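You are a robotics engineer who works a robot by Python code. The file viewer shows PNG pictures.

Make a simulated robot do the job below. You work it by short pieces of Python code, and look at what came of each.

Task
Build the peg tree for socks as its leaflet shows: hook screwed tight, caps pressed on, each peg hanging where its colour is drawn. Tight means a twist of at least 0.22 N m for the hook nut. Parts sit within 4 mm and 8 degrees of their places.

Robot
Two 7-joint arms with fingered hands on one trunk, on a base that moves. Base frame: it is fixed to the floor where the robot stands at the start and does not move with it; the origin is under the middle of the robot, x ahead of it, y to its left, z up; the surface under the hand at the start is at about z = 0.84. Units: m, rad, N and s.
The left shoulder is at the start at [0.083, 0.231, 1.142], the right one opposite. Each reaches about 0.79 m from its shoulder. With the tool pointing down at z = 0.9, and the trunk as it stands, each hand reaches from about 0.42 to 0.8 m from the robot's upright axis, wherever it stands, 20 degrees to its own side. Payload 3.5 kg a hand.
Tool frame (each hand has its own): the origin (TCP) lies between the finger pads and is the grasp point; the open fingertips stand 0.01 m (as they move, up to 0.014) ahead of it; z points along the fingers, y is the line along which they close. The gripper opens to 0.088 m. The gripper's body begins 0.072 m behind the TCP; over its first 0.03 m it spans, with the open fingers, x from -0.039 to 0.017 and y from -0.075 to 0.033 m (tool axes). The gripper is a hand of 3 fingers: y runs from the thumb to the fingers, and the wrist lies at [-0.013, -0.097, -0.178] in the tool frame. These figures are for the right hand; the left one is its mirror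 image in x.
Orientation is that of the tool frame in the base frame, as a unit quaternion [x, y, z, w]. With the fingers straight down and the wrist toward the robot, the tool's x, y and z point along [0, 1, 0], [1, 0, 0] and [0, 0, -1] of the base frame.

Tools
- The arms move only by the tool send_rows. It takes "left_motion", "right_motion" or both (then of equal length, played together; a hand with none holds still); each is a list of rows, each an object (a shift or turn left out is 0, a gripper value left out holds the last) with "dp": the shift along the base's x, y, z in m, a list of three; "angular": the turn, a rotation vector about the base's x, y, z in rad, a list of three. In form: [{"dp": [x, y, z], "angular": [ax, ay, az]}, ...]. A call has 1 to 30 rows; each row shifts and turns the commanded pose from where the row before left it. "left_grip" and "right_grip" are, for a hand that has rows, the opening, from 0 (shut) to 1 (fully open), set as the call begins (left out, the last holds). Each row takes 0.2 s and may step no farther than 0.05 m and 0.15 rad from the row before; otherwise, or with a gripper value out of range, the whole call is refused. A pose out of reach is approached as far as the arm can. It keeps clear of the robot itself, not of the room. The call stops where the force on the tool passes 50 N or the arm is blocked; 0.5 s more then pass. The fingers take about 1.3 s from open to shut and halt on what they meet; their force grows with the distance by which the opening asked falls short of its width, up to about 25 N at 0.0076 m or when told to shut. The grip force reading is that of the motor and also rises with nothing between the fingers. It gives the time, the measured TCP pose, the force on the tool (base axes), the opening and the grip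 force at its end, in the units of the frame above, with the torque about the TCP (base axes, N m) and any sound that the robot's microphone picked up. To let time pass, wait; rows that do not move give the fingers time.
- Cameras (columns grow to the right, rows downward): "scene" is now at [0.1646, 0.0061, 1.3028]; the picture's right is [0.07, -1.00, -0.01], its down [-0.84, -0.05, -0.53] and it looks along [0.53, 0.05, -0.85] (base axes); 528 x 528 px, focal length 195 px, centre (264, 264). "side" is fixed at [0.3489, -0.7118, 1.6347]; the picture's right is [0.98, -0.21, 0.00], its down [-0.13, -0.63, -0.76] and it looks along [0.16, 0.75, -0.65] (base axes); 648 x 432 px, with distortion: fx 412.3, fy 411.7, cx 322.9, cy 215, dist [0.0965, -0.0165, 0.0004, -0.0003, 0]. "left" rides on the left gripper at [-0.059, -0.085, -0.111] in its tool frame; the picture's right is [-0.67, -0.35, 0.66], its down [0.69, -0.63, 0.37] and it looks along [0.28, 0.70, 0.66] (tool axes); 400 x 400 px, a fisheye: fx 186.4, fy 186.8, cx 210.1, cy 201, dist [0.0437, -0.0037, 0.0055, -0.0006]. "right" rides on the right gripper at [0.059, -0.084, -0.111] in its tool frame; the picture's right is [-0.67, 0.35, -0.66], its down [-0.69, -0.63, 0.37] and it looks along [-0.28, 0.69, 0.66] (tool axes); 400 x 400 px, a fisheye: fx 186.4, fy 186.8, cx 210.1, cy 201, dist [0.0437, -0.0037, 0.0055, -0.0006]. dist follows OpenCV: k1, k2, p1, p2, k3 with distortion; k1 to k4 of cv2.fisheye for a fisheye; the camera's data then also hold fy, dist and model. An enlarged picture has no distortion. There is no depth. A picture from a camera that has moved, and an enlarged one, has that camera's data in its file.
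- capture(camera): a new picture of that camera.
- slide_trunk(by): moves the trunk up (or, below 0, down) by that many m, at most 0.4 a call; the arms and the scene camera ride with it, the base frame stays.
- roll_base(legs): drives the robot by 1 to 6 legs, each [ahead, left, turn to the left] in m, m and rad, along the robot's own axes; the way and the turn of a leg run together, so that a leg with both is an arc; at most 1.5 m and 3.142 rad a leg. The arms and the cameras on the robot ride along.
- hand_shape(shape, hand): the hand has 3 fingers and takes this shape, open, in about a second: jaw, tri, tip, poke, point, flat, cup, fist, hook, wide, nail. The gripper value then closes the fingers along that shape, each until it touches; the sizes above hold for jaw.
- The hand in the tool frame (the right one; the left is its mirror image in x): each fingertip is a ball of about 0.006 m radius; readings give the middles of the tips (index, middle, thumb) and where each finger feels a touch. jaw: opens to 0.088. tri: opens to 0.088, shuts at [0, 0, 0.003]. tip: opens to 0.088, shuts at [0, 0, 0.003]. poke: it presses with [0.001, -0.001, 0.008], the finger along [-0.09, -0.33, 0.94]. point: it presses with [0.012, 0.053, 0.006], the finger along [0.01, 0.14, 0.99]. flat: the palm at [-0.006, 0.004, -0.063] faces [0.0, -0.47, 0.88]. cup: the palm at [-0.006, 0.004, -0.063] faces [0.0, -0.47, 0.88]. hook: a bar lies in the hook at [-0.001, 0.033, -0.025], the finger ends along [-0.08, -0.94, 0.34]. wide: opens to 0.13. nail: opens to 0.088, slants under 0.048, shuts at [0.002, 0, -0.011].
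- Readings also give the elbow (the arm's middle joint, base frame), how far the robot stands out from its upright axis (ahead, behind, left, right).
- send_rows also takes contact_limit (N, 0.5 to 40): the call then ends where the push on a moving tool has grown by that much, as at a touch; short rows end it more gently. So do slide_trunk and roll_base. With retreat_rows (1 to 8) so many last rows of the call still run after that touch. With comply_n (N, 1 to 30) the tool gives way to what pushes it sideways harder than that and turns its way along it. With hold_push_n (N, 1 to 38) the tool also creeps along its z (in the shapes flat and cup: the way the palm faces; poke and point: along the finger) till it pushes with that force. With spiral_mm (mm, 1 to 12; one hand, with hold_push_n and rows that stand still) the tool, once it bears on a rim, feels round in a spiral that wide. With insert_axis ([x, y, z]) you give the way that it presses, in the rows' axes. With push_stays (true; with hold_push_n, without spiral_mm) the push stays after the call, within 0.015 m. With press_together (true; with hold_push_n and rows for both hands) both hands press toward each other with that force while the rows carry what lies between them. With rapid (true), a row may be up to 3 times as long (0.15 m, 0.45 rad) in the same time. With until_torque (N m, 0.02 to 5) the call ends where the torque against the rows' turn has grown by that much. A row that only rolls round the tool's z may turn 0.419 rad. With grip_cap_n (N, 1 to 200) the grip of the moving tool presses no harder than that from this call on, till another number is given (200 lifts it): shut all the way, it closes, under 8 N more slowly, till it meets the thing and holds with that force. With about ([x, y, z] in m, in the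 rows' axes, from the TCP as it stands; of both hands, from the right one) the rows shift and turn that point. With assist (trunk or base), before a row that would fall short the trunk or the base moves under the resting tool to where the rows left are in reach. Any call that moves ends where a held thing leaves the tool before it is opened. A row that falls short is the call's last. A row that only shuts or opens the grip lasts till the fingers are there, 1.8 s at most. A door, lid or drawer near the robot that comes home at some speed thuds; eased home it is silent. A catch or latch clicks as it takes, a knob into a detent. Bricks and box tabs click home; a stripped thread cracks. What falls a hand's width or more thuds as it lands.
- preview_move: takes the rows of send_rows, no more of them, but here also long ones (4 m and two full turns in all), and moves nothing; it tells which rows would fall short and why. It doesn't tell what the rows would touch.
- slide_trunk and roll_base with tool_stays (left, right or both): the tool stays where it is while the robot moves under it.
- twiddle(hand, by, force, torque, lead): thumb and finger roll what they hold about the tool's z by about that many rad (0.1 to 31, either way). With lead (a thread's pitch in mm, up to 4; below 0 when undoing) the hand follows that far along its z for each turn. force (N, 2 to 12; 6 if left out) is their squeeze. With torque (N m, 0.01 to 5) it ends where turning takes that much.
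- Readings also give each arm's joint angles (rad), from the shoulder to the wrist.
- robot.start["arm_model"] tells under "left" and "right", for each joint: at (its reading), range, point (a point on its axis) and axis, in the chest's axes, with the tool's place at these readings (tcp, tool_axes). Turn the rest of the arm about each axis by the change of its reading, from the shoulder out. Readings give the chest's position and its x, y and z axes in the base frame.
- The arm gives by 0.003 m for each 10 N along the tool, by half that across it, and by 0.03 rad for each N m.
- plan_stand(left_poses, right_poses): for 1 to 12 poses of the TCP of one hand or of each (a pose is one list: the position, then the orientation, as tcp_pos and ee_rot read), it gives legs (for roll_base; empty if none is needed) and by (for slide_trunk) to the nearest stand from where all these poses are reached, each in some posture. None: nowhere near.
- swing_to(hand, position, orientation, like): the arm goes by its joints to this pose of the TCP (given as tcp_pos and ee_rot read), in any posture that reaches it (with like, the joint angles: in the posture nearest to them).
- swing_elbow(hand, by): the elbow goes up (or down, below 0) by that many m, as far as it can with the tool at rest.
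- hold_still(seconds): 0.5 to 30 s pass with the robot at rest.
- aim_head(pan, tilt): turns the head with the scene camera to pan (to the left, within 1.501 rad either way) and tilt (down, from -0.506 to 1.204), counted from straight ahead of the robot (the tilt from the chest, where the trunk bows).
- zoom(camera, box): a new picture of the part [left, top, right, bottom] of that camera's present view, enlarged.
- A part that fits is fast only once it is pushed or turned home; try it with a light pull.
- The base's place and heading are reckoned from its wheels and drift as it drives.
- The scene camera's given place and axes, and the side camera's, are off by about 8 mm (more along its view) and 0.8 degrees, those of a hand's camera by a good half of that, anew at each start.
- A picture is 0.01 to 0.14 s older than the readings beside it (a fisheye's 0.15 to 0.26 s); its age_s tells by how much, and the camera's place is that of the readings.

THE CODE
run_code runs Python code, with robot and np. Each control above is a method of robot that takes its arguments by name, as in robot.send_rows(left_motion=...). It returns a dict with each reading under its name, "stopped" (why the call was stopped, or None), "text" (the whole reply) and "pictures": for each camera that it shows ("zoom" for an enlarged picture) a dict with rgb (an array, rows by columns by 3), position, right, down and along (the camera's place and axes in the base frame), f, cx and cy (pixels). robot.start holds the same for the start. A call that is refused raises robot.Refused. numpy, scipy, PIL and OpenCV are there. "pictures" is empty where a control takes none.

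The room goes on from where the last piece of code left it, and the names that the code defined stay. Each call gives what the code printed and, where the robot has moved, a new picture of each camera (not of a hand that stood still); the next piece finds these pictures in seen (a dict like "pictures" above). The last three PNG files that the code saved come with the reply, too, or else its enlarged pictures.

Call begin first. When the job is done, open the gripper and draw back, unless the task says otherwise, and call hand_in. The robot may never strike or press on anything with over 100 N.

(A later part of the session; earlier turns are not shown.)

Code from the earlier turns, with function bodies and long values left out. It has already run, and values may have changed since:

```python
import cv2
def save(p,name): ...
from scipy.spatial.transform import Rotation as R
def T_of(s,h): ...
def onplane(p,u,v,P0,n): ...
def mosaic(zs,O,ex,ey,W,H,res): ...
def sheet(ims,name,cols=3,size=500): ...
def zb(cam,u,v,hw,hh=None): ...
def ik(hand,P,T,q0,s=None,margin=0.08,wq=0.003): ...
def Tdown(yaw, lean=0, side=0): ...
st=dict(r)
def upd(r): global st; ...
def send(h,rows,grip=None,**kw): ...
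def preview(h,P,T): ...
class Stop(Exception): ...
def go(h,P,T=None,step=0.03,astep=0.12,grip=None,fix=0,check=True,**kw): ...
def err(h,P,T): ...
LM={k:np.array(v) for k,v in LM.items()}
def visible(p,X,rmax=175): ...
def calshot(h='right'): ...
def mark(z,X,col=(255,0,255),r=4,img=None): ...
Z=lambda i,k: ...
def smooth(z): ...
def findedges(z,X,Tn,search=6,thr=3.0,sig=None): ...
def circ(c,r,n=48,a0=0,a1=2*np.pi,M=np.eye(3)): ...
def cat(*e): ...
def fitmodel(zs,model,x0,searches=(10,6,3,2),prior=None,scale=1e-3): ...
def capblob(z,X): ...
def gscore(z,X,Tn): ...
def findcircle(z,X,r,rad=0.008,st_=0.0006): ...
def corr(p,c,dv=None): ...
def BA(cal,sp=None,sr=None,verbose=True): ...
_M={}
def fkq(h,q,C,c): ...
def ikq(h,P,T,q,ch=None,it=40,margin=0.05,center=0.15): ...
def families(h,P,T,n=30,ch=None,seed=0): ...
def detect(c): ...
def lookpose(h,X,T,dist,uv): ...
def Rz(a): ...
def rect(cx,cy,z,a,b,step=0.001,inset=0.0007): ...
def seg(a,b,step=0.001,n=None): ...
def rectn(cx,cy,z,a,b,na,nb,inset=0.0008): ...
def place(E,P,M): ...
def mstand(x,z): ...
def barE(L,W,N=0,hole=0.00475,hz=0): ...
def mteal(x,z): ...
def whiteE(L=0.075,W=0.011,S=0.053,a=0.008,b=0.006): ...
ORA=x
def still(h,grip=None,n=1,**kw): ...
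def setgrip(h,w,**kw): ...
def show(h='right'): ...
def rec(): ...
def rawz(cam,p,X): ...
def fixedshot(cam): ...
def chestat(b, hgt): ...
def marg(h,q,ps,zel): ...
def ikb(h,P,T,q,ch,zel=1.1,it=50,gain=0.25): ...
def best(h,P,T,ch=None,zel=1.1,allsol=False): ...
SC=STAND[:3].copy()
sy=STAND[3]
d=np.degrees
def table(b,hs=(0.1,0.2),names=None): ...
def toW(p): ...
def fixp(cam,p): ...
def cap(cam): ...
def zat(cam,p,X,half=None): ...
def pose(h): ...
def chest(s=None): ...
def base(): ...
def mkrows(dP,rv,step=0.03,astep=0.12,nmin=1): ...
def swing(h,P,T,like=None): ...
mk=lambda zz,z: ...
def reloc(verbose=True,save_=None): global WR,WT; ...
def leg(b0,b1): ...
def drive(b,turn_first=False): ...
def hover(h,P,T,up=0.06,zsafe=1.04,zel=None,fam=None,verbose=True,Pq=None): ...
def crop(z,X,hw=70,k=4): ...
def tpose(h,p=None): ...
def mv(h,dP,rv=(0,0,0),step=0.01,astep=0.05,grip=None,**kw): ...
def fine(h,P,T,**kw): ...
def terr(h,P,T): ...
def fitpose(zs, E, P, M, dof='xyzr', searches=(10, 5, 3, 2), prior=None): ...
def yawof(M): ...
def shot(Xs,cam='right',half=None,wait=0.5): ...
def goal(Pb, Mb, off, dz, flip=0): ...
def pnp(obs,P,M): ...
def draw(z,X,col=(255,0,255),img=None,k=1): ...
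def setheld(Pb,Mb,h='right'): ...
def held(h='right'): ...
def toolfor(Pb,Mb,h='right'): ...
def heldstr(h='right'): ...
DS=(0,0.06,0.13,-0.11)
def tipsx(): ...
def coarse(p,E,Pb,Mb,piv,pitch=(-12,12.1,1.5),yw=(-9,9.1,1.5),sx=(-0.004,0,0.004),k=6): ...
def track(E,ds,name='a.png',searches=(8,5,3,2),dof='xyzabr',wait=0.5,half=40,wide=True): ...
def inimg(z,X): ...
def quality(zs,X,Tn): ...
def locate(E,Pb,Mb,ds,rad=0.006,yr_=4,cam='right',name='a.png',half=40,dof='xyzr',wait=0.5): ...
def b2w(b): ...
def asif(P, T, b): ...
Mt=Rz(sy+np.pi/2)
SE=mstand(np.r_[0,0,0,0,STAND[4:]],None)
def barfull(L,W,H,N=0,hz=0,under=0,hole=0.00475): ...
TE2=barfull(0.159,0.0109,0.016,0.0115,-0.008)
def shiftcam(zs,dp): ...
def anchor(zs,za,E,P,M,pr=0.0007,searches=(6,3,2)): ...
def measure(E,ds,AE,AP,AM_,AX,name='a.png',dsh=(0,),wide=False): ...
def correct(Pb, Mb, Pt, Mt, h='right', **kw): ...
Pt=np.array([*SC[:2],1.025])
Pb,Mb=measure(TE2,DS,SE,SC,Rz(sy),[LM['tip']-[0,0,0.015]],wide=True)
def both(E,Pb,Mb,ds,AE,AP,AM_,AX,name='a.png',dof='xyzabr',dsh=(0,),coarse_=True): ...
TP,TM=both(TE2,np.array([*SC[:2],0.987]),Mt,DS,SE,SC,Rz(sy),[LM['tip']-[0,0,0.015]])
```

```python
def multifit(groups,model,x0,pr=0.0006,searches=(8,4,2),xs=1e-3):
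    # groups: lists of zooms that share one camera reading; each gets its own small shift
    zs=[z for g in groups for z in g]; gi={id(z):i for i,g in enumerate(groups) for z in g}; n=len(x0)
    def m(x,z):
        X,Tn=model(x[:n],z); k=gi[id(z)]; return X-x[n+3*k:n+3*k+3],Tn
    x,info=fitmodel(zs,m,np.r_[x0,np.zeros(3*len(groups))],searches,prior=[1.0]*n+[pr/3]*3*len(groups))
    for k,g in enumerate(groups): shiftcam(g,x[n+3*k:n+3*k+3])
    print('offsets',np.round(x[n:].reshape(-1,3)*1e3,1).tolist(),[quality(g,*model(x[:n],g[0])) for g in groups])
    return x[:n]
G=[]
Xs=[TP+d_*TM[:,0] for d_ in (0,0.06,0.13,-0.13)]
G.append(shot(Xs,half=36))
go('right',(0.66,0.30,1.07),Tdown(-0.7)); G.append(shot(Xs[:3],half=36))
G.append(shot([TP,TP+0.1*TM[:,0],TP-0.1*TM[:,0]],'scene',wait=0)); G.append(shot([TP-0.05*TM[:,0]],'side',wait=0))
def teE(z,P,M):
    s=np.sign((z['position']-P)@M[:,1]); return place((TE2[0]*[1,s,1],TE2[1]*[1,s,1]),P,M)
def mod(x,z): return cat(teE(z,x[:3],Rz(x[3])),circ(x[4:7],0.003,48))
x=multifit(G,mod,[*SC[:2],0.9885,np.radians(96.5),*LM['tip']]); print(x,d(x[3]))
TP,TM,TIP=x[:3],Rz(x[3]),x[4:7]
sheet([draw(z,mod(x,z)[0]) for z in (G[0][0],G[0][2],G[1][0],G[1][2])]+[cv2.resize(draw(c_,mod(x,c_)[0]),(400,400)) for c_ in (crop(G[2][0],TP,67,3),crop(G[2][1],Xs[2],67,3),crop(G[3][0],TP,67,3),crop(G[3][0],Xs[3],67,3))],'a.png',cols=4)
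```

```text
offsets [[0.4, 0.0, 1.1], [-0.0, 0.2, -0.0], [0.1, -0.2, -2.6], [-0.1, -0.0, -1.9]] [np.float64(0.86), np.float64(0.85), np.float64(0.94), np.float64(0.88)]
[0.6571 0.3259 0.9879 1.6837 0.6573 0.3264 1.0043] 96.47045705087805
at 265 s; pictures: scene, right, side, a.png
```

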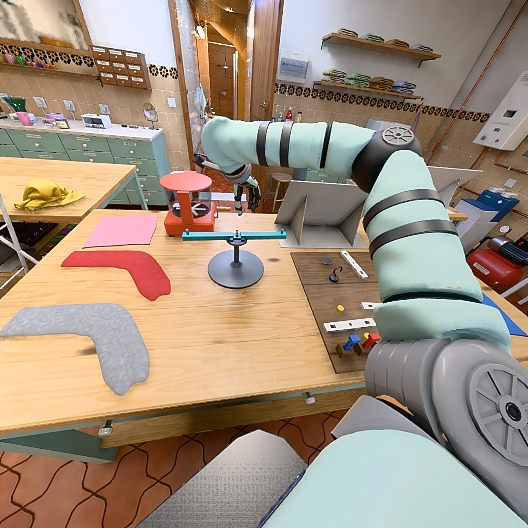

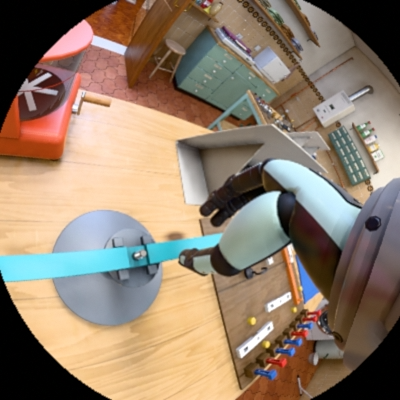

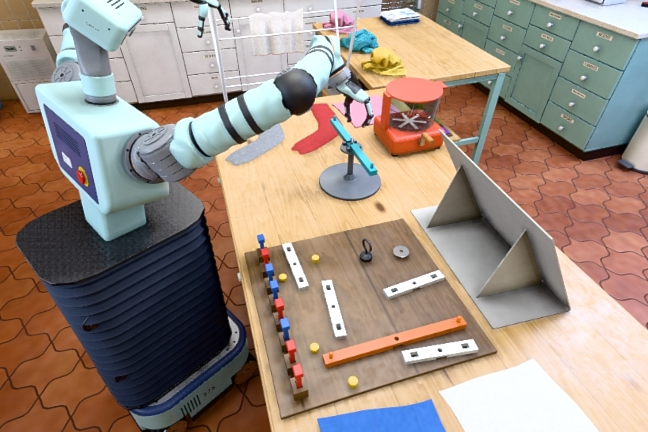

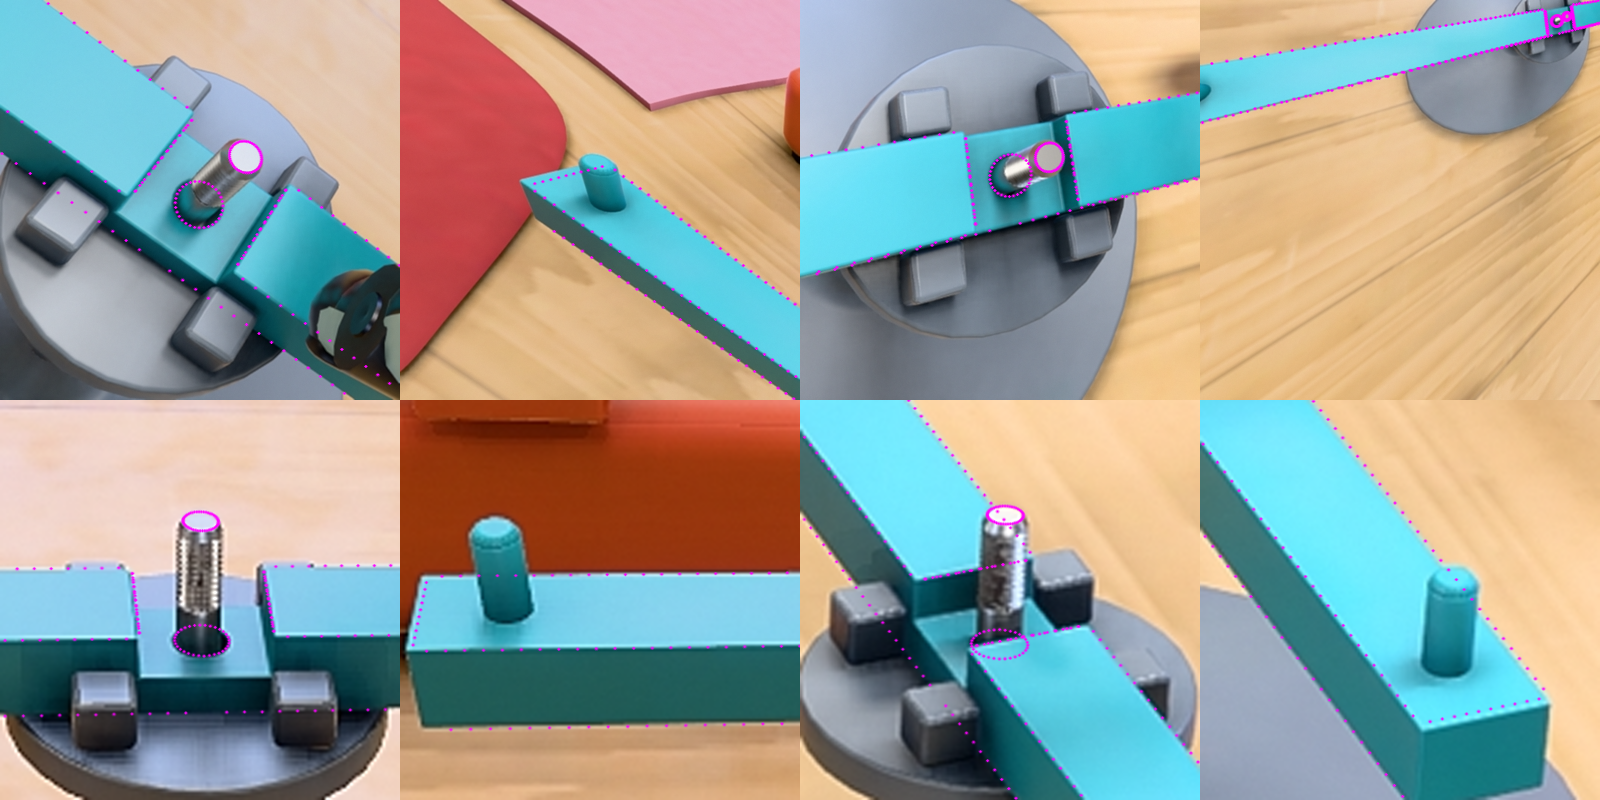

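```python
TE=barE(0.16,0.0109,0.0115,hz=-0.008); TE2=barfull(0.16,0.0109,0.016,0.0115,-0.008)
OE=barE(0.16,0.0109); OE2=barfull(0.16,0.0109,0.016,0,0,under=0.0115)
def opts(P,T,zel=None,b=None,hgt=0.2):
    ch=chest() if b is None else chestat(b,hgt)
    for m,q,el in best('right',P,T,ch,zel=zel or max(1.05,P[2]+0.13),allsol=True)[:4]: print('   %.2f'%m,np.round(q,2),np.round(el,2))
print('pick'); opts(np.array([0.568,-0.268,0.865]),Tdown(np.radians(-86)))
print('place'); opts(np.array([0.635,0.324,1.0]),Tdown(np.radians(-83.5)))
print('place hover'); opts(np.array([0.635,0.324,1.08]),Tdown(np.radians(-83.5)),zel=1.15)
show()
```

```text
pick
   0.53 [ 0.9   2.04 -1.67  1.47 -2.01  1.07 -1.45] [ 0.33 -0.13  1.22]
   0.53 [ 0.92  2.04 -1.69  1.47  1.7  -1.07  2.27] [ 0.33 -0.13  1.22]
   0.52 [ 0.25  2.05 -1.11  1.47  1.79 -0.98  2.25] [ 0.34 -0.12  1.23]
   0.37 [ 1.34  0.74  2.04  1.47 -1.14 -1.04  0.39] [0.48 0.11 1.06]
place
   0.53 [ 2.05  0.83 -2.04  1.13 -2.13  2.28 -1.44] [0.46 0.19 1.24]
   0.21 [ 1.92  0.87 -1.77  1.14  2.66 -2.52 -2.73] [0.47 0.17 1.22]
   0.17 [ 1.82 -0.23  1.55  1.14 -1.27 -2.12  2.09] [0.33 0.38 1.12]
place hover
   0.42 [ 2.22  0.81 -2.14  1.04 -2.14  2.43 -1.67] [0.43 0.19 1.29]
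   0.14 [ 1.94 -0.14  1.51  1.04 -1.21 -2.31  2.16] [0.34 0.37 1.16]
tcp [0.66, 0.299, 1.0716] F [0.0, -0.3, -0.9] Tq [0.0, -0.01, 0.0] w 0.0331 gf 0.1 tips [[0.0052, 0.0231, 0.0045], [-0.0094, 0.0227, 0.0043], [0.0009, -0.0248, 0.0029]] q [2.101, 1.15, -1.798, 1.478, 2.131, -2.077, 2.615] elbow [0.448, 0.0941, 1.2688] stop None
   left_mean force: [0.22, 0.11, 0.25]
   right_mean force: [-0.25, -0.03, -0.1]
at 265 s; pictures: none, as the robot has not moved
```

```python
go('right',(0.62,0.25,1.16),Tdown(-0.6)); go('right',(0.58,0.0,1.2),Tdown(-0.8))
P=np.array([0.57,-0.1,1.2]);T=Tdown(np.radians(-86))
q,e,m,ps=ikb('right',P,T,[1.5,2.0,-1.7,1.5,-2.2,1.8,-1.6],chest(),1.15); print(q,e,m)
swing('right',P,T,q); show()
setgrip('right',0.036)
go('right',(0.568,-0.268,1.02),T,step=0.02); show()
go('right',(0.568,-0.268,0.92),T,step=0.012); show()
Pb,Mb,ql=locate(OE,np.array([*ORA[:2],0.865]),Rz(ORA[3]),DS)
```

```text
[ 0.5459  2.3664 -0.4043  1.4831 -2.3359  2.3404 -2.2718] 8.920730087951354e-16 0.1992021814655156
tcp [0.565, -0.1026, 1.2003] F [0.0, 0.0, 0.4] Tq [0.06, -0.01, -0.01] w 0.0331 gf 0.0 tips [[0.0052, 0.0231, 0.0045], [-0.0094, 0.0227, 0.0043], [0.0009, -0.0248, 0.0029]] q [0.525, 2.419, -0.438, 1.494, -2.224, 2.255, -2.222] elbow [0.2692, -0.0797, 1.3361] stop None
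tcp [0.5626, -0.2712, 1.018] F [-0.5, -0.6, -0.4] Tq [-0.01, -0.01, 0.04] w 0.034 gf 0.1 tips [[0.0053, 0.0238, 0.0038], [-0.0094, 0.0227, 0.0043], [0.0, -0.0249, 0.0028]] q [1.042, 2.288, -1.429, 1.491, -2.075, 1.489, -1.906] elbow [0.2607, -0.1366, 1.2686] stop None
   right joints allow a turn about the tool's z of: [1.222, -1.047]
tcp [0.5606, -0.2719, 0.9199] F [-0.2, 0.3, -0.5] Tq [-0.01, -0.01, 0.03] w 0.034 gf 0.0 tips [[0.0053, 0.0238, 0.0038], [-0.0094, 0.0227, 0.0043], [0.0, -0.0249, 0.0028]] q [1.007, 2.164, -1.634, 1.527, -2.04, 1.211, -1.613] elbow [0.2927, -0.1364, 1.2463] stop None
   right joints allow a turn about the tool's z of: [1.396, -0.873]
located [ 0.5913 -0.266   0.865 ] yaw 4.50 q 0.92 0.09
at 280 s; pictures: scene, right, side, a.png
```

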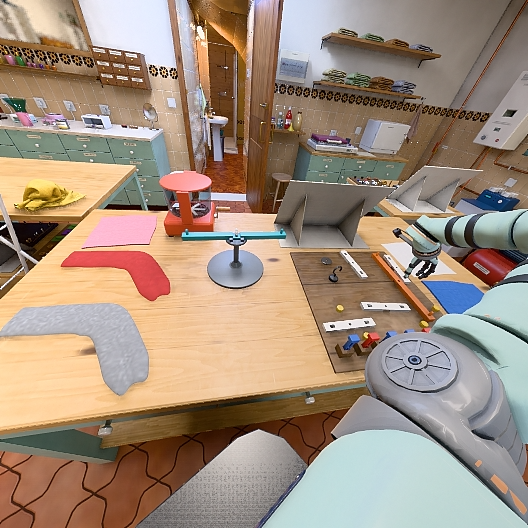

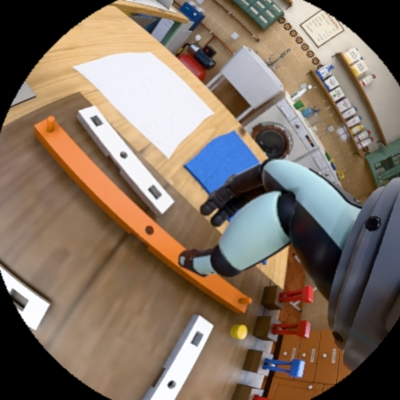

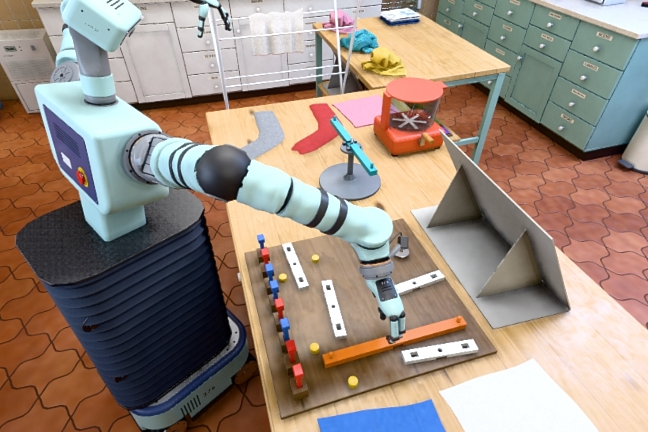

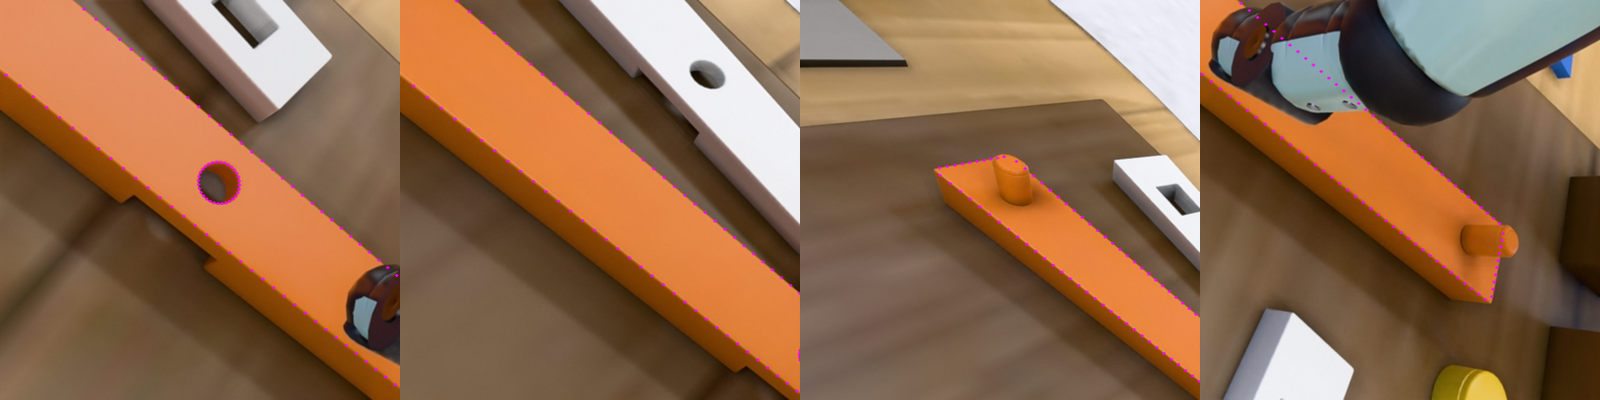

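```python
def pickbar(E,Pb,Mb,ds,off,dz,force=15,flip=0,lift=0.05):
    Pg,T=goal(Pb,Mb,off,dz,flip)
    fine('right',Pg+[0,0,0.02],T,step=0.008,contact_limit=4); assert not st['stopped'],st['stopped']
    Pb,Mb,ql=locate(E,Pb,Mb,ds,rad=0.003,yr_=1,name=None); assert ql>0.6
    Pg,T=goal(Pb,Mb,off,dz,flip)
    fine('right',Pg,T,step=0.005,contact_limit=4); assert not st['stopped'],st['stopped']
    print('at grasp',terr('right',Pg,T))
    setgrip('right',0,grip_cap_n=6); still('right',0,n=2,grip_cap_n=force); print(tipsx())
    setheld(Pb,Mb)
    mv('right',(0,0,0.008),step=0.002); mv('right',(0,0,lift-0.008),step=0.008)
pickbar(OE,Pb,Mb,DS,0.025,-0.002)
Pb,Mb,zs,info=track(OE2,DS); print(tipsx())
mv('right',(0,0,0.08),step=0.012)
Pb,Mb,zs,info=track(OE2,DS,wait=2); print(tipsx()); show()
```

```text
located [ 0.5917 -0.2666  0.8641] yaw 4.53 q 0.91 0.16
at grasp (array([0.7, 0.2, 0.6]), array([-0.02, -0.  ,  0.02]))
(4.2 12.1 4.3) (-9.0 12.6 4.1) (-0.1 -17.1 3.2) gf 15.3
held off [24.2 -1.2  0. ] rot [ 0.04  4.63 -0.56] {'inl': 0.22, 'n': 308, 'med': 0.13} at [ 0.5901 -0.2656  0.9116] tilt [4.71 0.33] yaw 4.0
(4.2 12.1 4.3) (-10.2 12.7 3.5) (-0.1 -17.1 3.2) gf 15.4
held off [24.2 -0.9 -0.2] rot [ 0.2   3.82 -1.01] {'inl': 0.22, 'n': 307, 'med': 0.12} at [ 0.59   -0.2641  0.991 ] tilt [3.84 0.12] yaw 3.44
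(4.2 12.1 4.3) (-8.6 13.0 4.2) (0.1 -16.7 2.7) gf 15.0
tcp [0.5599, -0.2694, 0.9907] F [0.2, -0.5, -1.8] Tq [0.02, 0.06, 0.01] w 0.0127 gf 15.0 tips [[0.0042, 0.0121, 0.0043], [-0.0086, 0.013, 0.0042], [0.0001, -0.0167, 0.0027]] q [1.082, 2.267, -1.513, 1.525, -2.089, 1.429, -1.829] elbow [0.2647, -0.1392, 1.2602] stop None
   left_mean force: [-0.11, -0.06, 0.1]
   right_mean force: [0.06, 0.04, -1.1]
   right_touch: [[0.0056, 0.0094, 0.0042], [-0.0092, 0.0085, 0.0041], [-0.0001, -0.0135, 0.0024]]
at 293 s; pictures: scene, right, side, a.png
```

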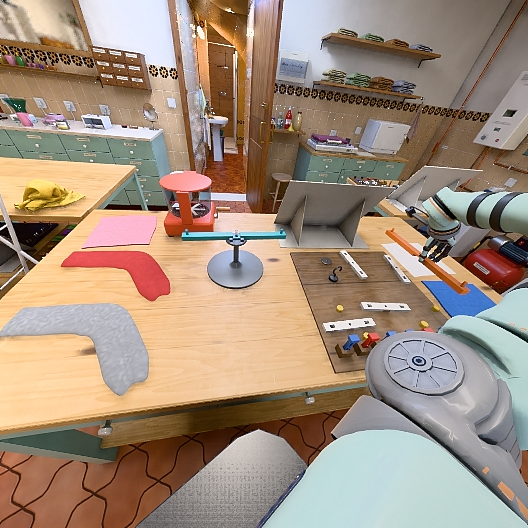

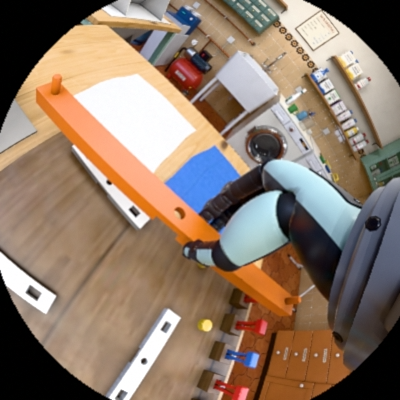

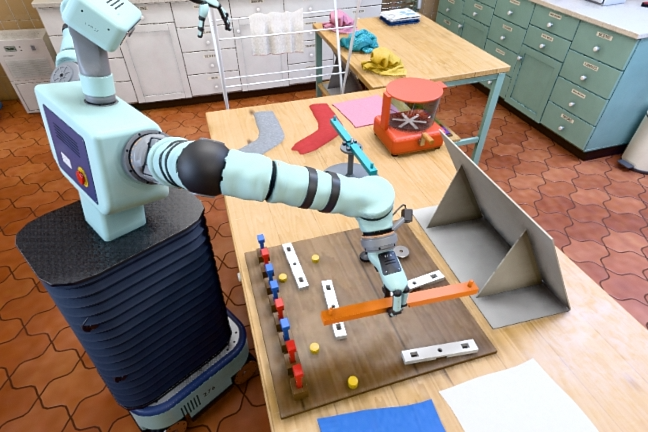

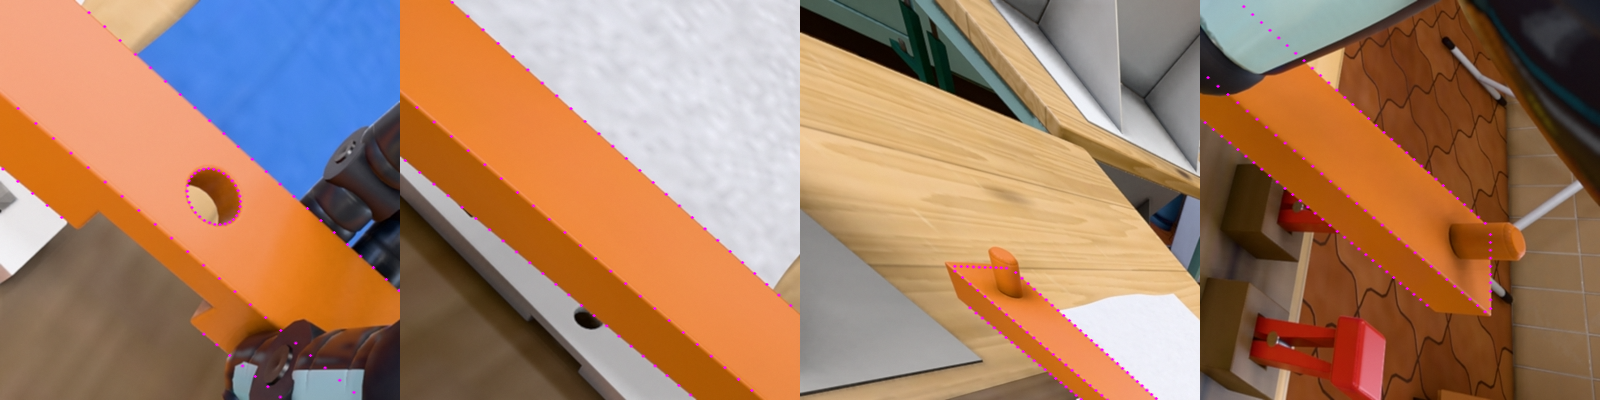

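```python
MO=Rz(yawof(TM)-np.pi/2)
for Pw in ((0.60,-0.2,1.07),(0.60,0.05,1.09),(0.62,0.28,1.09),(TIP[0],TIP[1],1.07)):
    go('right',*toolfor(np.array(Pw),MO),step=0.018,astep=0.04); print(st['right_joint angles'],st['right_elbow'])
def AE1(z):
    return cat(teE(z,TP,TM),circ(TIP,0.003,48),circ(TIP,0.003,48))
I3=np.eye(3); Z3=np.zeros(3)
def anchor(zs,za,E,P,M,pr=0.0007,searches=(6,3,2)):
    P1,M1,info=fitpose(za,E,P,M,'xyz',searches=searches,prior=[pr/3]*3); dp=P-P1; q_=quality(za,*place(E(za[0]) if callable(E) else E,P1,M1))
    shiftcam({id(z):z for z in list(zs)+list(za)}.values(),dp); return dp,q_
def sided(E,Pb,Mb):
    return lambda z:(E[0]*[1,np.sign((z['position']-Pb)@Mb[:,1]),1],E[1]*[1,np.sign((z['position']-Pb)@Mb[:,1]),1])
def measure(E,ds,AE,AX,name='a.png',dsh=(0,),wide=False,head=True):
    upd(robot.hold_still(seconds=0.5)); Pb,Mb=held(); p=cap('right'); sc=cap('scene'); Es=sided(E,Pb,Mb)
    if wide: Pb,Mb,_=coarse(p,Es,Pb,Mb,tpose('right')[0],pitch=(-6,6.1,1.5),yw=(-4.5,4.6,1.5))
    zh=[zat('right',p,Pb+d_*Mb[:,0],36) for d_ in ds]; zha=[zat('right',p,X,36) for X in AX]
    zc=[zat('scene',sc,Pb+d_*Mb[:,0]-[0,0,0.02]) for d_ in dsh]
    d1,q1=anchor(zh,zha,AE,Z3,I3); d2,q2=anchor(zc,zc,AE,Z3,I3,pr=0.0015,searches=(6,4,2))
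    Pb,Mb,info=fitpose(zh,Es,Pb+d1,Mb,'xyzabr',searches=(10,6,3,2)); P1=Pb
    if head: Pb,Mb,info=fitpose(zh+zc,Es,Pb,Mb,'xyzabr',searches=(4,3,2))
    setheld(Pb-d1,Mb); X=lambda z:place(Es(z),Pb,Mb)
    print('anchor',np.round(d1*1e3,1),q1,np.round(d2*1e3,1),q2,'| held',heldstr(),'q',quality(zh,*X(zh[0])),quality(zc,*X(zc[0])),'dh',np.round((Pb-P1)*1e3,1),'| at',Pb,'tilt',np.round(np.degrees(Mb[:2,2]),2),'yaw',round(d(yawof(Mb)),2))
    if name:
        dr=lambda z:draw(z,AE(z)[0],(0,255,0),draw(z,X(z)[0]))
        sheet([dr(z) for z in zh[:2]+zha[:1]]+[cv2.resize(dr(crop(zc[0],(AX[0]+Pb)/2,80,3)),(400,400))],name,cols=4)
    return Pb,Mb
AX1=[TIP-[0,0,0.012],TP+0.06*TM[:,0]]
Pb,Mb=measure(OE2,DS,AE1,AX1,wide=True); print((Pb-TIP)*1e3); show()
```

```text
[1.023, 2.354, -1.203, 1.646, -2.149, 1.648, -1.892] [0.248, -0.1321, 1.284]
[0.023, 2.182, 0.213, 1.854, -2.365, 2.354, -1.67] [0.3367, -0.0749, 1.2919]
Traceback (most recent call last):
  File "code68", line 4, in <module>
    go('right',*toolfor(np.array(Pw),MO),step=0.018,astep=0.04); print(st['right_joint angles'],st['right_elbow'])
    ~~^^^^^^^^^^^^^^^^^^^^^^^^^^^^^^^^^^^^^^^^^^^^^^^^^^^^^^^^^
  File "code20", line 8, in go
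    if 'every row is in reach' not in pv['text']: raise Stop(pv['text'])
                                                  ^^^^^^^^^^^^^^^^^^^^^^
Stop: right hand would fall short: row 4, 5 (row 4: joint 2, 6 at its end (1 is at the shoulder); short by 0.007 m and 0.0 rad; another posture of the arm reaches the last pose; with assist the robot looks for a place from which the rows are in reach)
right fingertips at the last pose, as now bent (base frame): [[0.598, 0.261, 1.085], [0.585, 0.259, 1.084], [0.589, 0.289, 1.086]]
at 299 s; pictures: scene, right, side
```

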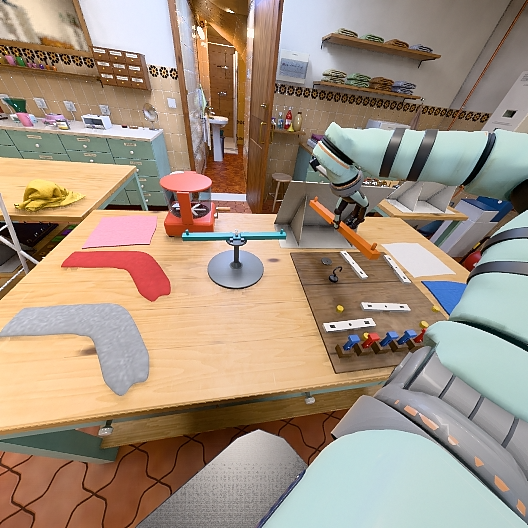

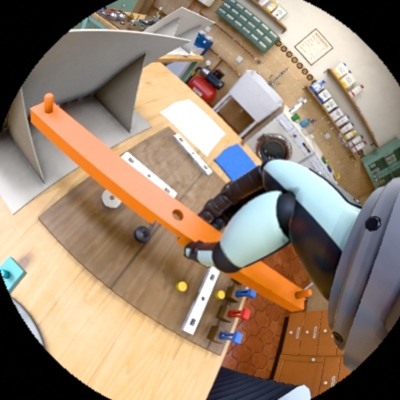

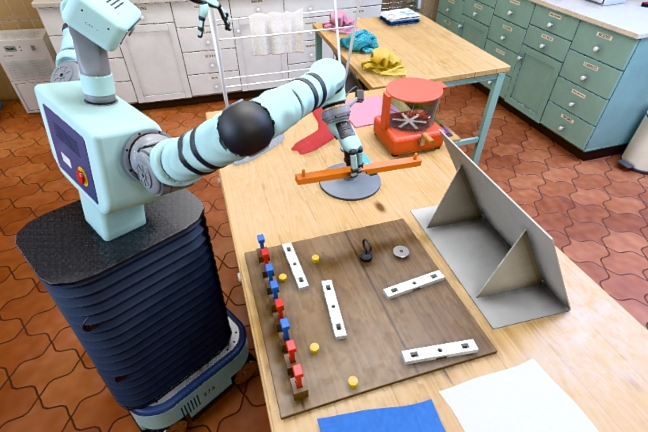

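```python
def selfmotion(h,P,T,q,n=40,stepq=0.15):
    ch=chest(); C,c=ch; rg=_M[h][7]; out=[]
    for sgn in(1,-1):
        qq=np.array(q,float); prev=None; br=[]
        for k in range(n):
            for it in range(4):
                p,t,ps,As=fkq(h,qq,C,c); e=np.r_[P-p,0.2*cv2.Rodrigues(T@t.T)[0].ravel()]; J=np.vstack([np.cross(As,p-ps).T,0.2*As.T]); qq=qq+np.linalg.pinv(J)@e
            nv=np.linalg.svd(J)[2][-1]; nv=nv*(sgn*np.sign(nv[0]) if prev is None else np.sign(nv@prev)); prev=nv
            m=np.min(np.r_[qq-rg[:,0],rg[:,1]-qq]); br.append((qq.copy(),m,ps[3]))
            if m<-0.15: break
            qq=qq+nv*stepq
        out=br[::-1] if sgn==1 else out+br[1:]
    return out
P,T=pose('right')
for q,m,el in selfmotion('right',P,T,st['right_joint angles'])[::3]: print(np.round(q,2),round(m,2),np.round(el,2))
```

```text
[-0.03  2.78 -0.25  1.83 -1.45  1.49 -1.42] -0.21 [0.29 0.05 1.39]
[ 0.03  2.58 -0.12  1.84 -1.73  1.74 -1.42] -0.01 [ 0.31 -0.    1.36]
[ 0.04  2.39  0.02  1.84 -2.    2.   -1.49] 0.18 [ 0.32 -0.04  1.33]
[ 0.    2.23  0.18  1.84 -2.26  2.25 -1.61] 0.33 [ 0.34 -0.07  1.3 ]
[-0.14  2.12  0.41  1.83 -2.5   2.46 -1.75] 0.37 [ 0.35 -0.08  1.27]
[-0.36  2.07  0.68  1.81 -2.68  2.62 -1.88] 0.18 [ 0.36 -0.08  1.26]
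[-0.62  2.04  0.97  1.8  -2.83  2.74 -1.99] 0.03 [ 0.36 -0.09  1.25]
[-0.89  2.03  1.26  1.79 -2.97  2.85 -2.09] -0.11 [ 0.36 -0.09  1.24]
at 299 s; pictures: none, as the robot has not moved
```

```python
def previewpath(h,W):
    P0,T0=pose(h); rows=[]
    for P,T in W:
        rows+=mkrows(np.array(P)-P0,R.from_matrix(T@T0.T).as_rotvec(),0.1,0.3); P0,T0=np.array(P),T
    t=robot.preview_move(**{h+'_motion':rows})['text'].split('\n')[0]; return t
def tf(P,yawdeg): return toolfor(np.array(P,float),Rz(np.radians(yawdeg+90)))
fin=toolfor(np.array([TIP[0],TIP[1],1.07]),MO)
for y in(-60,-45,-30,-10):
    print(y,previewpath('right',[tf((0.6,0.07,1.09),y),tf((0.65,0.3,1.09),y),fin])[:170])
    P,T=tf((0.6,0.07,1.09),y); q=np.array(st['right_joint angles']); q,e,m,ps=ikq('right',P,T,q,center=0)
    sm=selfmotion('right',P,T,q); print('   ',[ (np.round(s[0][[0,2]],1).tolist(),round(s[1],2)) for s in sm[::5]])
```

```text
-60 right hand would fall short: row 5, 6, 7 (row 5: joint 2 at its end (1 is at the shoulder); short by 0.038 m and 0.0 rad; another posture of the arm reaches the last pose
    [([0.5, 0.0], np.float64(-0.24)), ([0.4, -0.0], np.float64(0.15)), ([0.3, -0.1], np.float64(0.38)), ([0.2, -0.2], np.float64(0.06))]
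-45 every row is in reach
    [([3.1, -2.6], np.float64(-0.19)), ([2.7, -2.2], np.float64(0.06)), ([2.1, -1.7], np.float64(0.2)), ([1.6, -1.2], np.float64(0.33)), ([1.1, -0.7], np.float64(0.43)), ([0.6, -0.4], np.float64(0.31)), ([0.3, -0.4], np.float64(-0.01))]
-30 every row is in reach
    [([3.2, -2.5], np.float64(-0.2)), ([2.7, -2.2], np.float64(0.13)), ([2.2, -1.8], np.float64(0.33)), ([1.7, -1.3], np.float64(0.4)), ([1.1, -0.9], np.float64(0.38)), ([0.7, -0.6], np.float64(0.19)), ([0.3, -0.5], np.float64(-0.11))]
-10 every row is in reach
    [([3.2, -2.4], np.float64(-0.22)), ([2.8, -2.2], np.float64(0.2)), ([2.3, -1.8], np.float64(0.36)), ([1.7, -1.4], np.float64(0.36)), ([1.2, -1.0], np.float64(0.29)), ([0.7, -0.7], np.float64(0.11)), ([0.4, -0.7], np.float64(-0.14))]
at 299 s; pictures: scene, side
```

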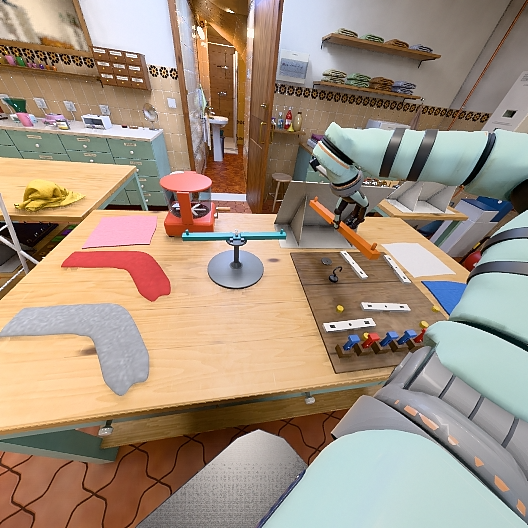

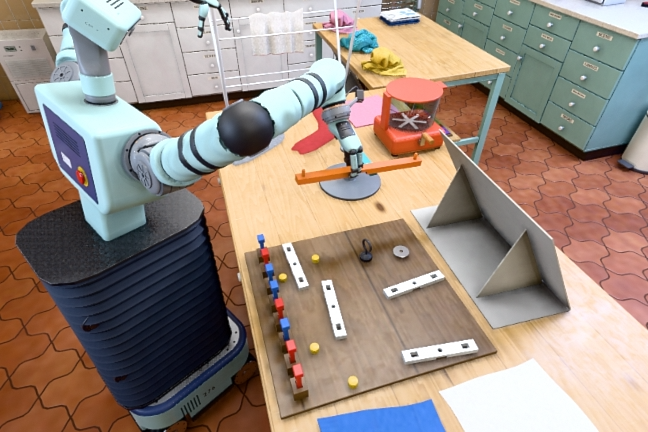

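```python
for P,T in (tf((0.6,0.07,1.09),-40),tf((0.65,0.3,1.09),-40),fin):
    go('right',P,T,step=0.012,astep=0.05); print(st['right_joint angles'],st['right_elbow'])
def AE1(z):
    return cat(teE(z,TP,TM),circ(TIP,0.003,48),circ(TIP,0.003,48))
I3=np.eye(3); Z3=np.zeros(3)
def anchor(zs,za,E,P,M,pr=0.0007,searches=(6,3,2)):
    P1,M1,info=fitpose(za,E,P,M,'xyz',searches=searches,prior=[pr/3]*3); dp=P-P1; q_=quality(za,*place(E(za[0]) if callable(E) else E,P1,M1))
    shiftcam({id(z):z for z in list(zs)+list(za)}.values(),dp); return dp,q_
def sided(E,Pb,Mb):
    return lambda z:(E[0]*[1,np.sign((z['position']-Pb)@Mb[:,1]),1],E[1]*[1,np.sign((z['position']-Pb)@Mb[:,1]),1])
def measure(E,ds,AE,AX,name='a.png',dsh=(0,),wide=False,head=True):
    upd(robot.hold_still(seconds=0.5)); Pb,Mb=held(); p=cap('right'); sc=cap('scene'); Es=sided(E,Pb,Mb)
    if wide: Pb,Mb,_=coarse(p,Es,Pb,Mb,tpose('right')[0],pitch=(-6,6.1,1.5),yw=(-4.5,4.6,1.5))
    zh=[zat('right',p,Pb+d_*Mb[:,0],36) for d_ in ds]; zha=[zat('right',p,X,36) for X in AX]
    zc=[zat('scene',sc,Pb+d_*Mb[:,0]-[0,0,0.02]) for d_ in dsh]
    d1,q1=anchor(zh,zha,AE,Z3,I3); d2,q2=anchor(zc,zc,AE,Z3,I3,pr=0.0015,searches=(6,4,2))
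    Pb,Mb,info=fitpose(zh,Es,Pb+d1,Mb,'xyzabr',searches=(10,6,3,2)); P1=Pb
    if head: Pb,Mb,info=fitpose(zh+zc,Es,Pb,Mb,'xyzabr',searches=(4,3,2))
    setheld(Pb-d1,Mb); X=lambda z:place(Es(z),Pb,Mb)
    print('anchor',np.round(d1*1e3,1),q1,np.round(d2*1e3,1),q2,'| held',heldstr(),'q',quality(zh,*X(zh[0])),quality(zc,*X(zc[0])),'dh',np.round((Pb-P1)*1e3,1),'| at',Pb,'tilt',np.round(np.degrees(Mb[:2,2]),2),'yaw',round(d(yawof(Mb)),2))
    if name:
        dr=lambda z:draw(z,AE(z)[0],(0,255,0),draw(z,X(z)[0]))
        sheet([dr(z) for z in zh[:2]+zha[:1]]+[cv2.resize(dr(crop(zc[0],(AX[0]+Pb)/2,80,3)),(400,400))],name,cols=4)
    return Pb,Mb
AX1=[TIP-[0,0,0.012],TP+0.06*TM[:,0]]
Pb,Mb=measure(OE2,DS,AE1,AX1,wide=True); print((Pb-TIP)*1e3)
correct(Pb,Mb,np.array([*TIP[:2],1.036]),MO)
Pb,Mb=measure(OE2,DS,AE1,AX1,wide=True); print((Pb-TIP)*1e3); show()
```

```text
[0.852, 2.229, -0.585, 2.093, -2.173, 1.703, -1.967] [0.2834, -0.1178, 1.2837]
[1.857, 1.292, -1.356, 1.696, -2.8, 2.412, -2.103] [0.4571, 0.0486, 1.2308]
[2.189, 0.92, -1.976, 1.22, -2.318, 2.478, -1.571] [0.4405, 0.1632, 1.2749]
anchor [-0.3  0.3 -1.6] 0.74 [-3.9 -0.6  0.1] 0.88 | held off [24.7 -1.6  4.2] rot [ 0.4  13.69  0.46] q 0.92 0.66 dh [ 0.  -0.1 -0.1] | at [0.6556 0.3246 1.0668] tilt [9.78 0.98] yaw 8.22
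[-1.6343 -1.781  62.5351]
anchor [ 0.2 -0.1  0. ] 0.46 [-7.3 -1.4  2.5] 0.61 | held off [24.8 -2.   3.8] rot [ 0.68 13.91  0.57] q 0.91 0.64 dh [0.  0.3 0.5] | at [0.6579 0.3273 1.0371] tilt [ 0.22 -0.2 ] yaw 6.57
[ 0.6165  0.9257 32.8018]
tcp [0.6307, 0.3202, 1.0361] F [0.7, 0.3, -1.0] Tq [-0.01, 0.03, -0.02] w 0.0132 gf 14.9 tips [[0.006, 0.0124, 0.0035], [-0.0086, 0.013, 0.0042], [-0.0002, -0.0171, 0.0029]] q [2.115, 0.955, -1.916, 1.391, -2.36, 2.347, -1.218] elbow [0.4499, 0.1506, 1.2639] stop None
   left_mean force: [-0.23, -0.02, 0.64]
   right_mean force: [-0.17, 0.12, -0.41]
   right_touch: [[0.0065, 0.0087, 0.0039], [-0.0087, 0.0088, 0.0039], [0.0007, -0.0132, 0.0026]]
at 315 s; pictures: scene, right, side, a.png
```

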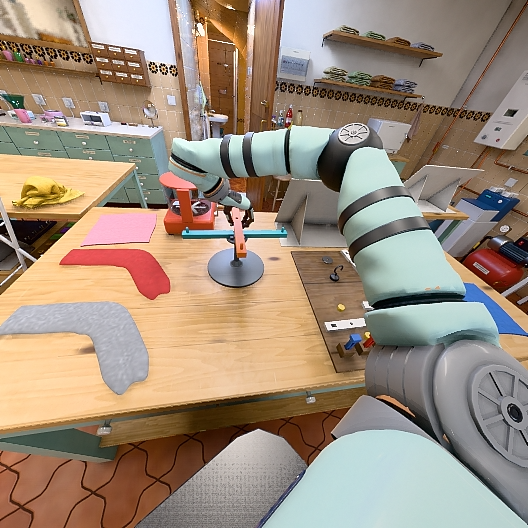

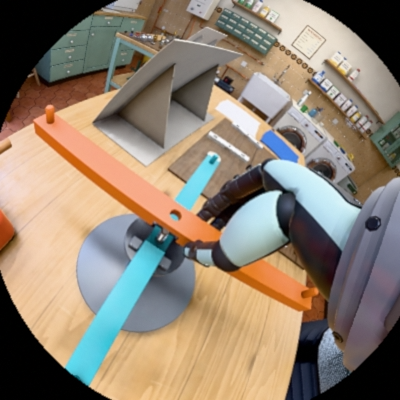

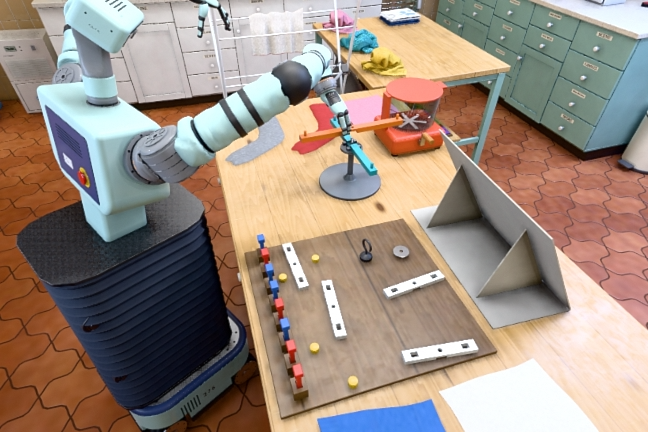

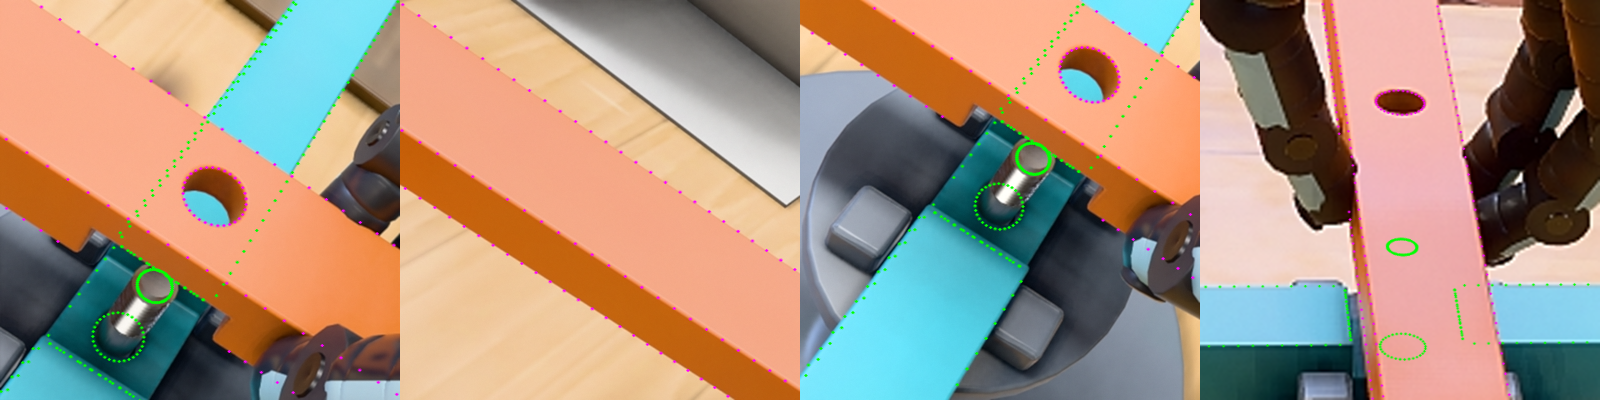

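```python
correct(Pb,Mb,np.array([*TIP[:2],1.017]),MO,step=0.004)
r=mv('right',(0,0,-0.011),step=0.002,contact_limit=2.5); show()
Pb,Mb=measure(OE2,DS,AE1,AX1,wide=True); print((Pb-TIP)*1e3)
z=shot([TIP],'side',wait=0)[0]; save(crop(z,TIP,100,4),'b.png')
```

```text
tcp [0.6292, 0.3178, 1.0039] F [0.5, 0.1, -1.9] Tq [0.0, 0.01, 0.0] w 0.0132 gf 14.5 tips [[0.006, 0.0124, 0.0035], [-0.0086, 0.013, 0.0042], [-0.0002, -0.0171, 0.0029]] q [2.047, 0.956, -1.888, 1.424, -2.365, 2.3, -1.138] elbow [0.4619, 0.1482, 1.2462] stop None
   right_touch: [[0.0062, 0.0086, 0.0038], [-0.0087, 0.009, 0.0037], [-0.0007, -0.0129, 0.0029]]
   right joints allow a turn about the tool's z of: [4.014, -2.443]
anchor [ 0.1 -1.1 -2.2] 0.69 [-4.2  1.2  0.2] 0.76 | held off [24.9 -2.   3.9] rot [ 0.94 14.25  0.32] q 0.93 0.35 dh [-0.   0.5  0.8] | at [0.6566 0.3257 1.0049] tilt [ 0.62 -0.39] yaw 6.27
[-0.6352 -0.6689  0.6611]
at 319 s; pictures: scene, right, side, a.png, b.png
```

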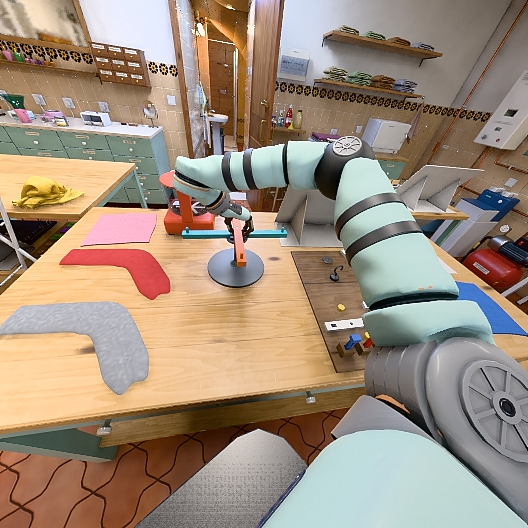

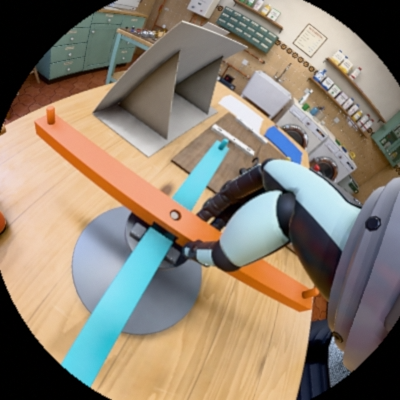

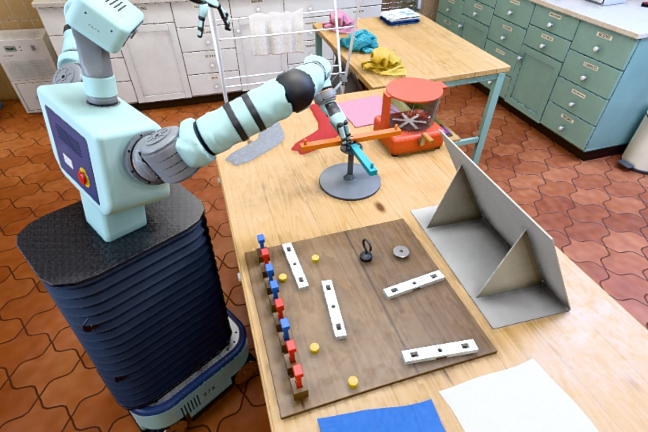

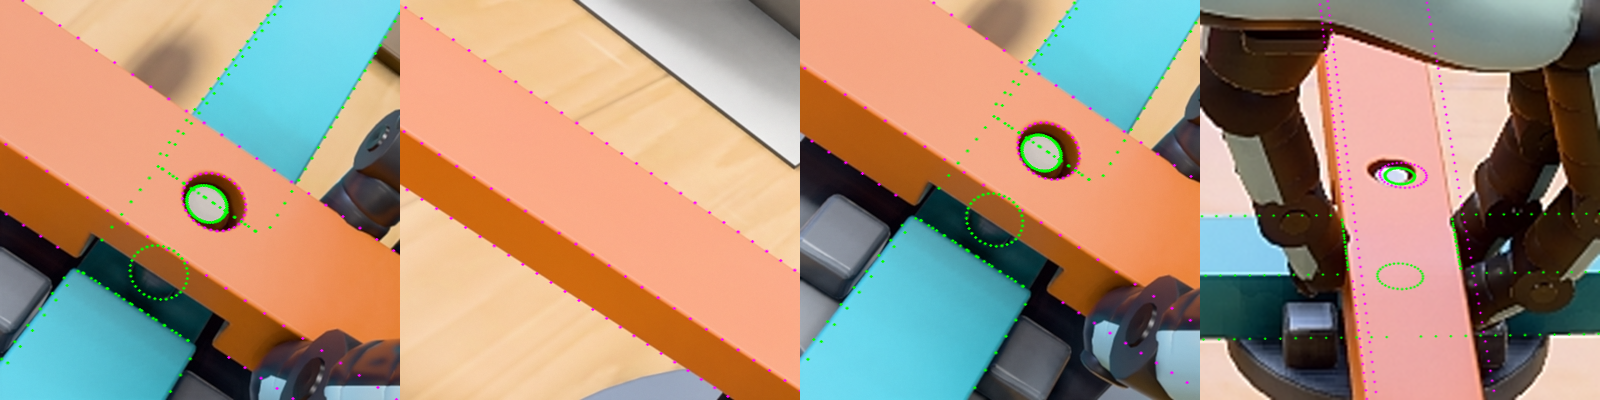

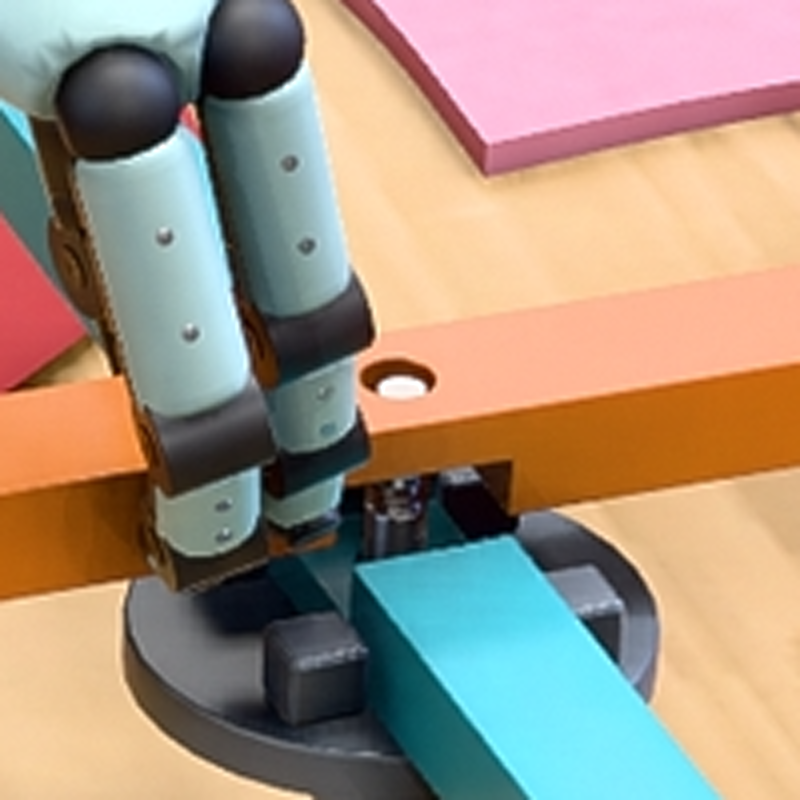

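```python
mv('right',(0.0005,0.0003,-0.003),(0,-0.008,0.003),step=0.002)
r=mv('right',(0,0,-0.016),step=0.002,contact_limit=3); show()
Pb,Mb=measure(OE2,DS,AE1,AX1,wide=True,head=False); print((Pb-TP)*1e3)
z=shot([TIP],'side',wait=0)[0]; save(crop(z,TIP,100,4),'b.png')
```

```text
tcp [0.6308, 0.3194, 1.0014] F [-0.2, 0.2, 0.6] Tq [0.0, -0.01, 0.0] w 0.0132 gf 14.6 tips [[0.006, 0.0124, 0.0035], [-0.0086, 0.013, 0.0042], [-0.0002, -0.0171, 0.0029]] q [2.039, 0.953, -1.887, 1.424, -2.368, 2.292, -1.126] elbow [0.4573, 0.151, 1.2437] stop stopped in row 3 (right hand): the force on the tool changed by as much as was asked; the commanded pose now lies on the row's line, as far along as the tool got
   right_touch: [[0.0065, 0.0096, 0.0044], [-0.0091, 0.0091, 0.005], [0.0, -0.0131, 0.0032]]
   right joints allow a turn about the tool's z of: [4.014, -2.443]
anchor [-0.8 -0.7 -1.9] 0.68 [-4.1 -0.1  0.3] 0.8 | held off [24.8 -1.3  3.4] rot [ 1.28 12.07  0.15] q 0.91 0.23 dh [0. 0. 0.] | at [0.6575 0.3258 1.0024] tilt [-1.94 -1.06] yaw 6.16
[ 0.3324 -0.053  14.4212]
at 321 s; pictures: scene, right, side, a.png, b.png
```

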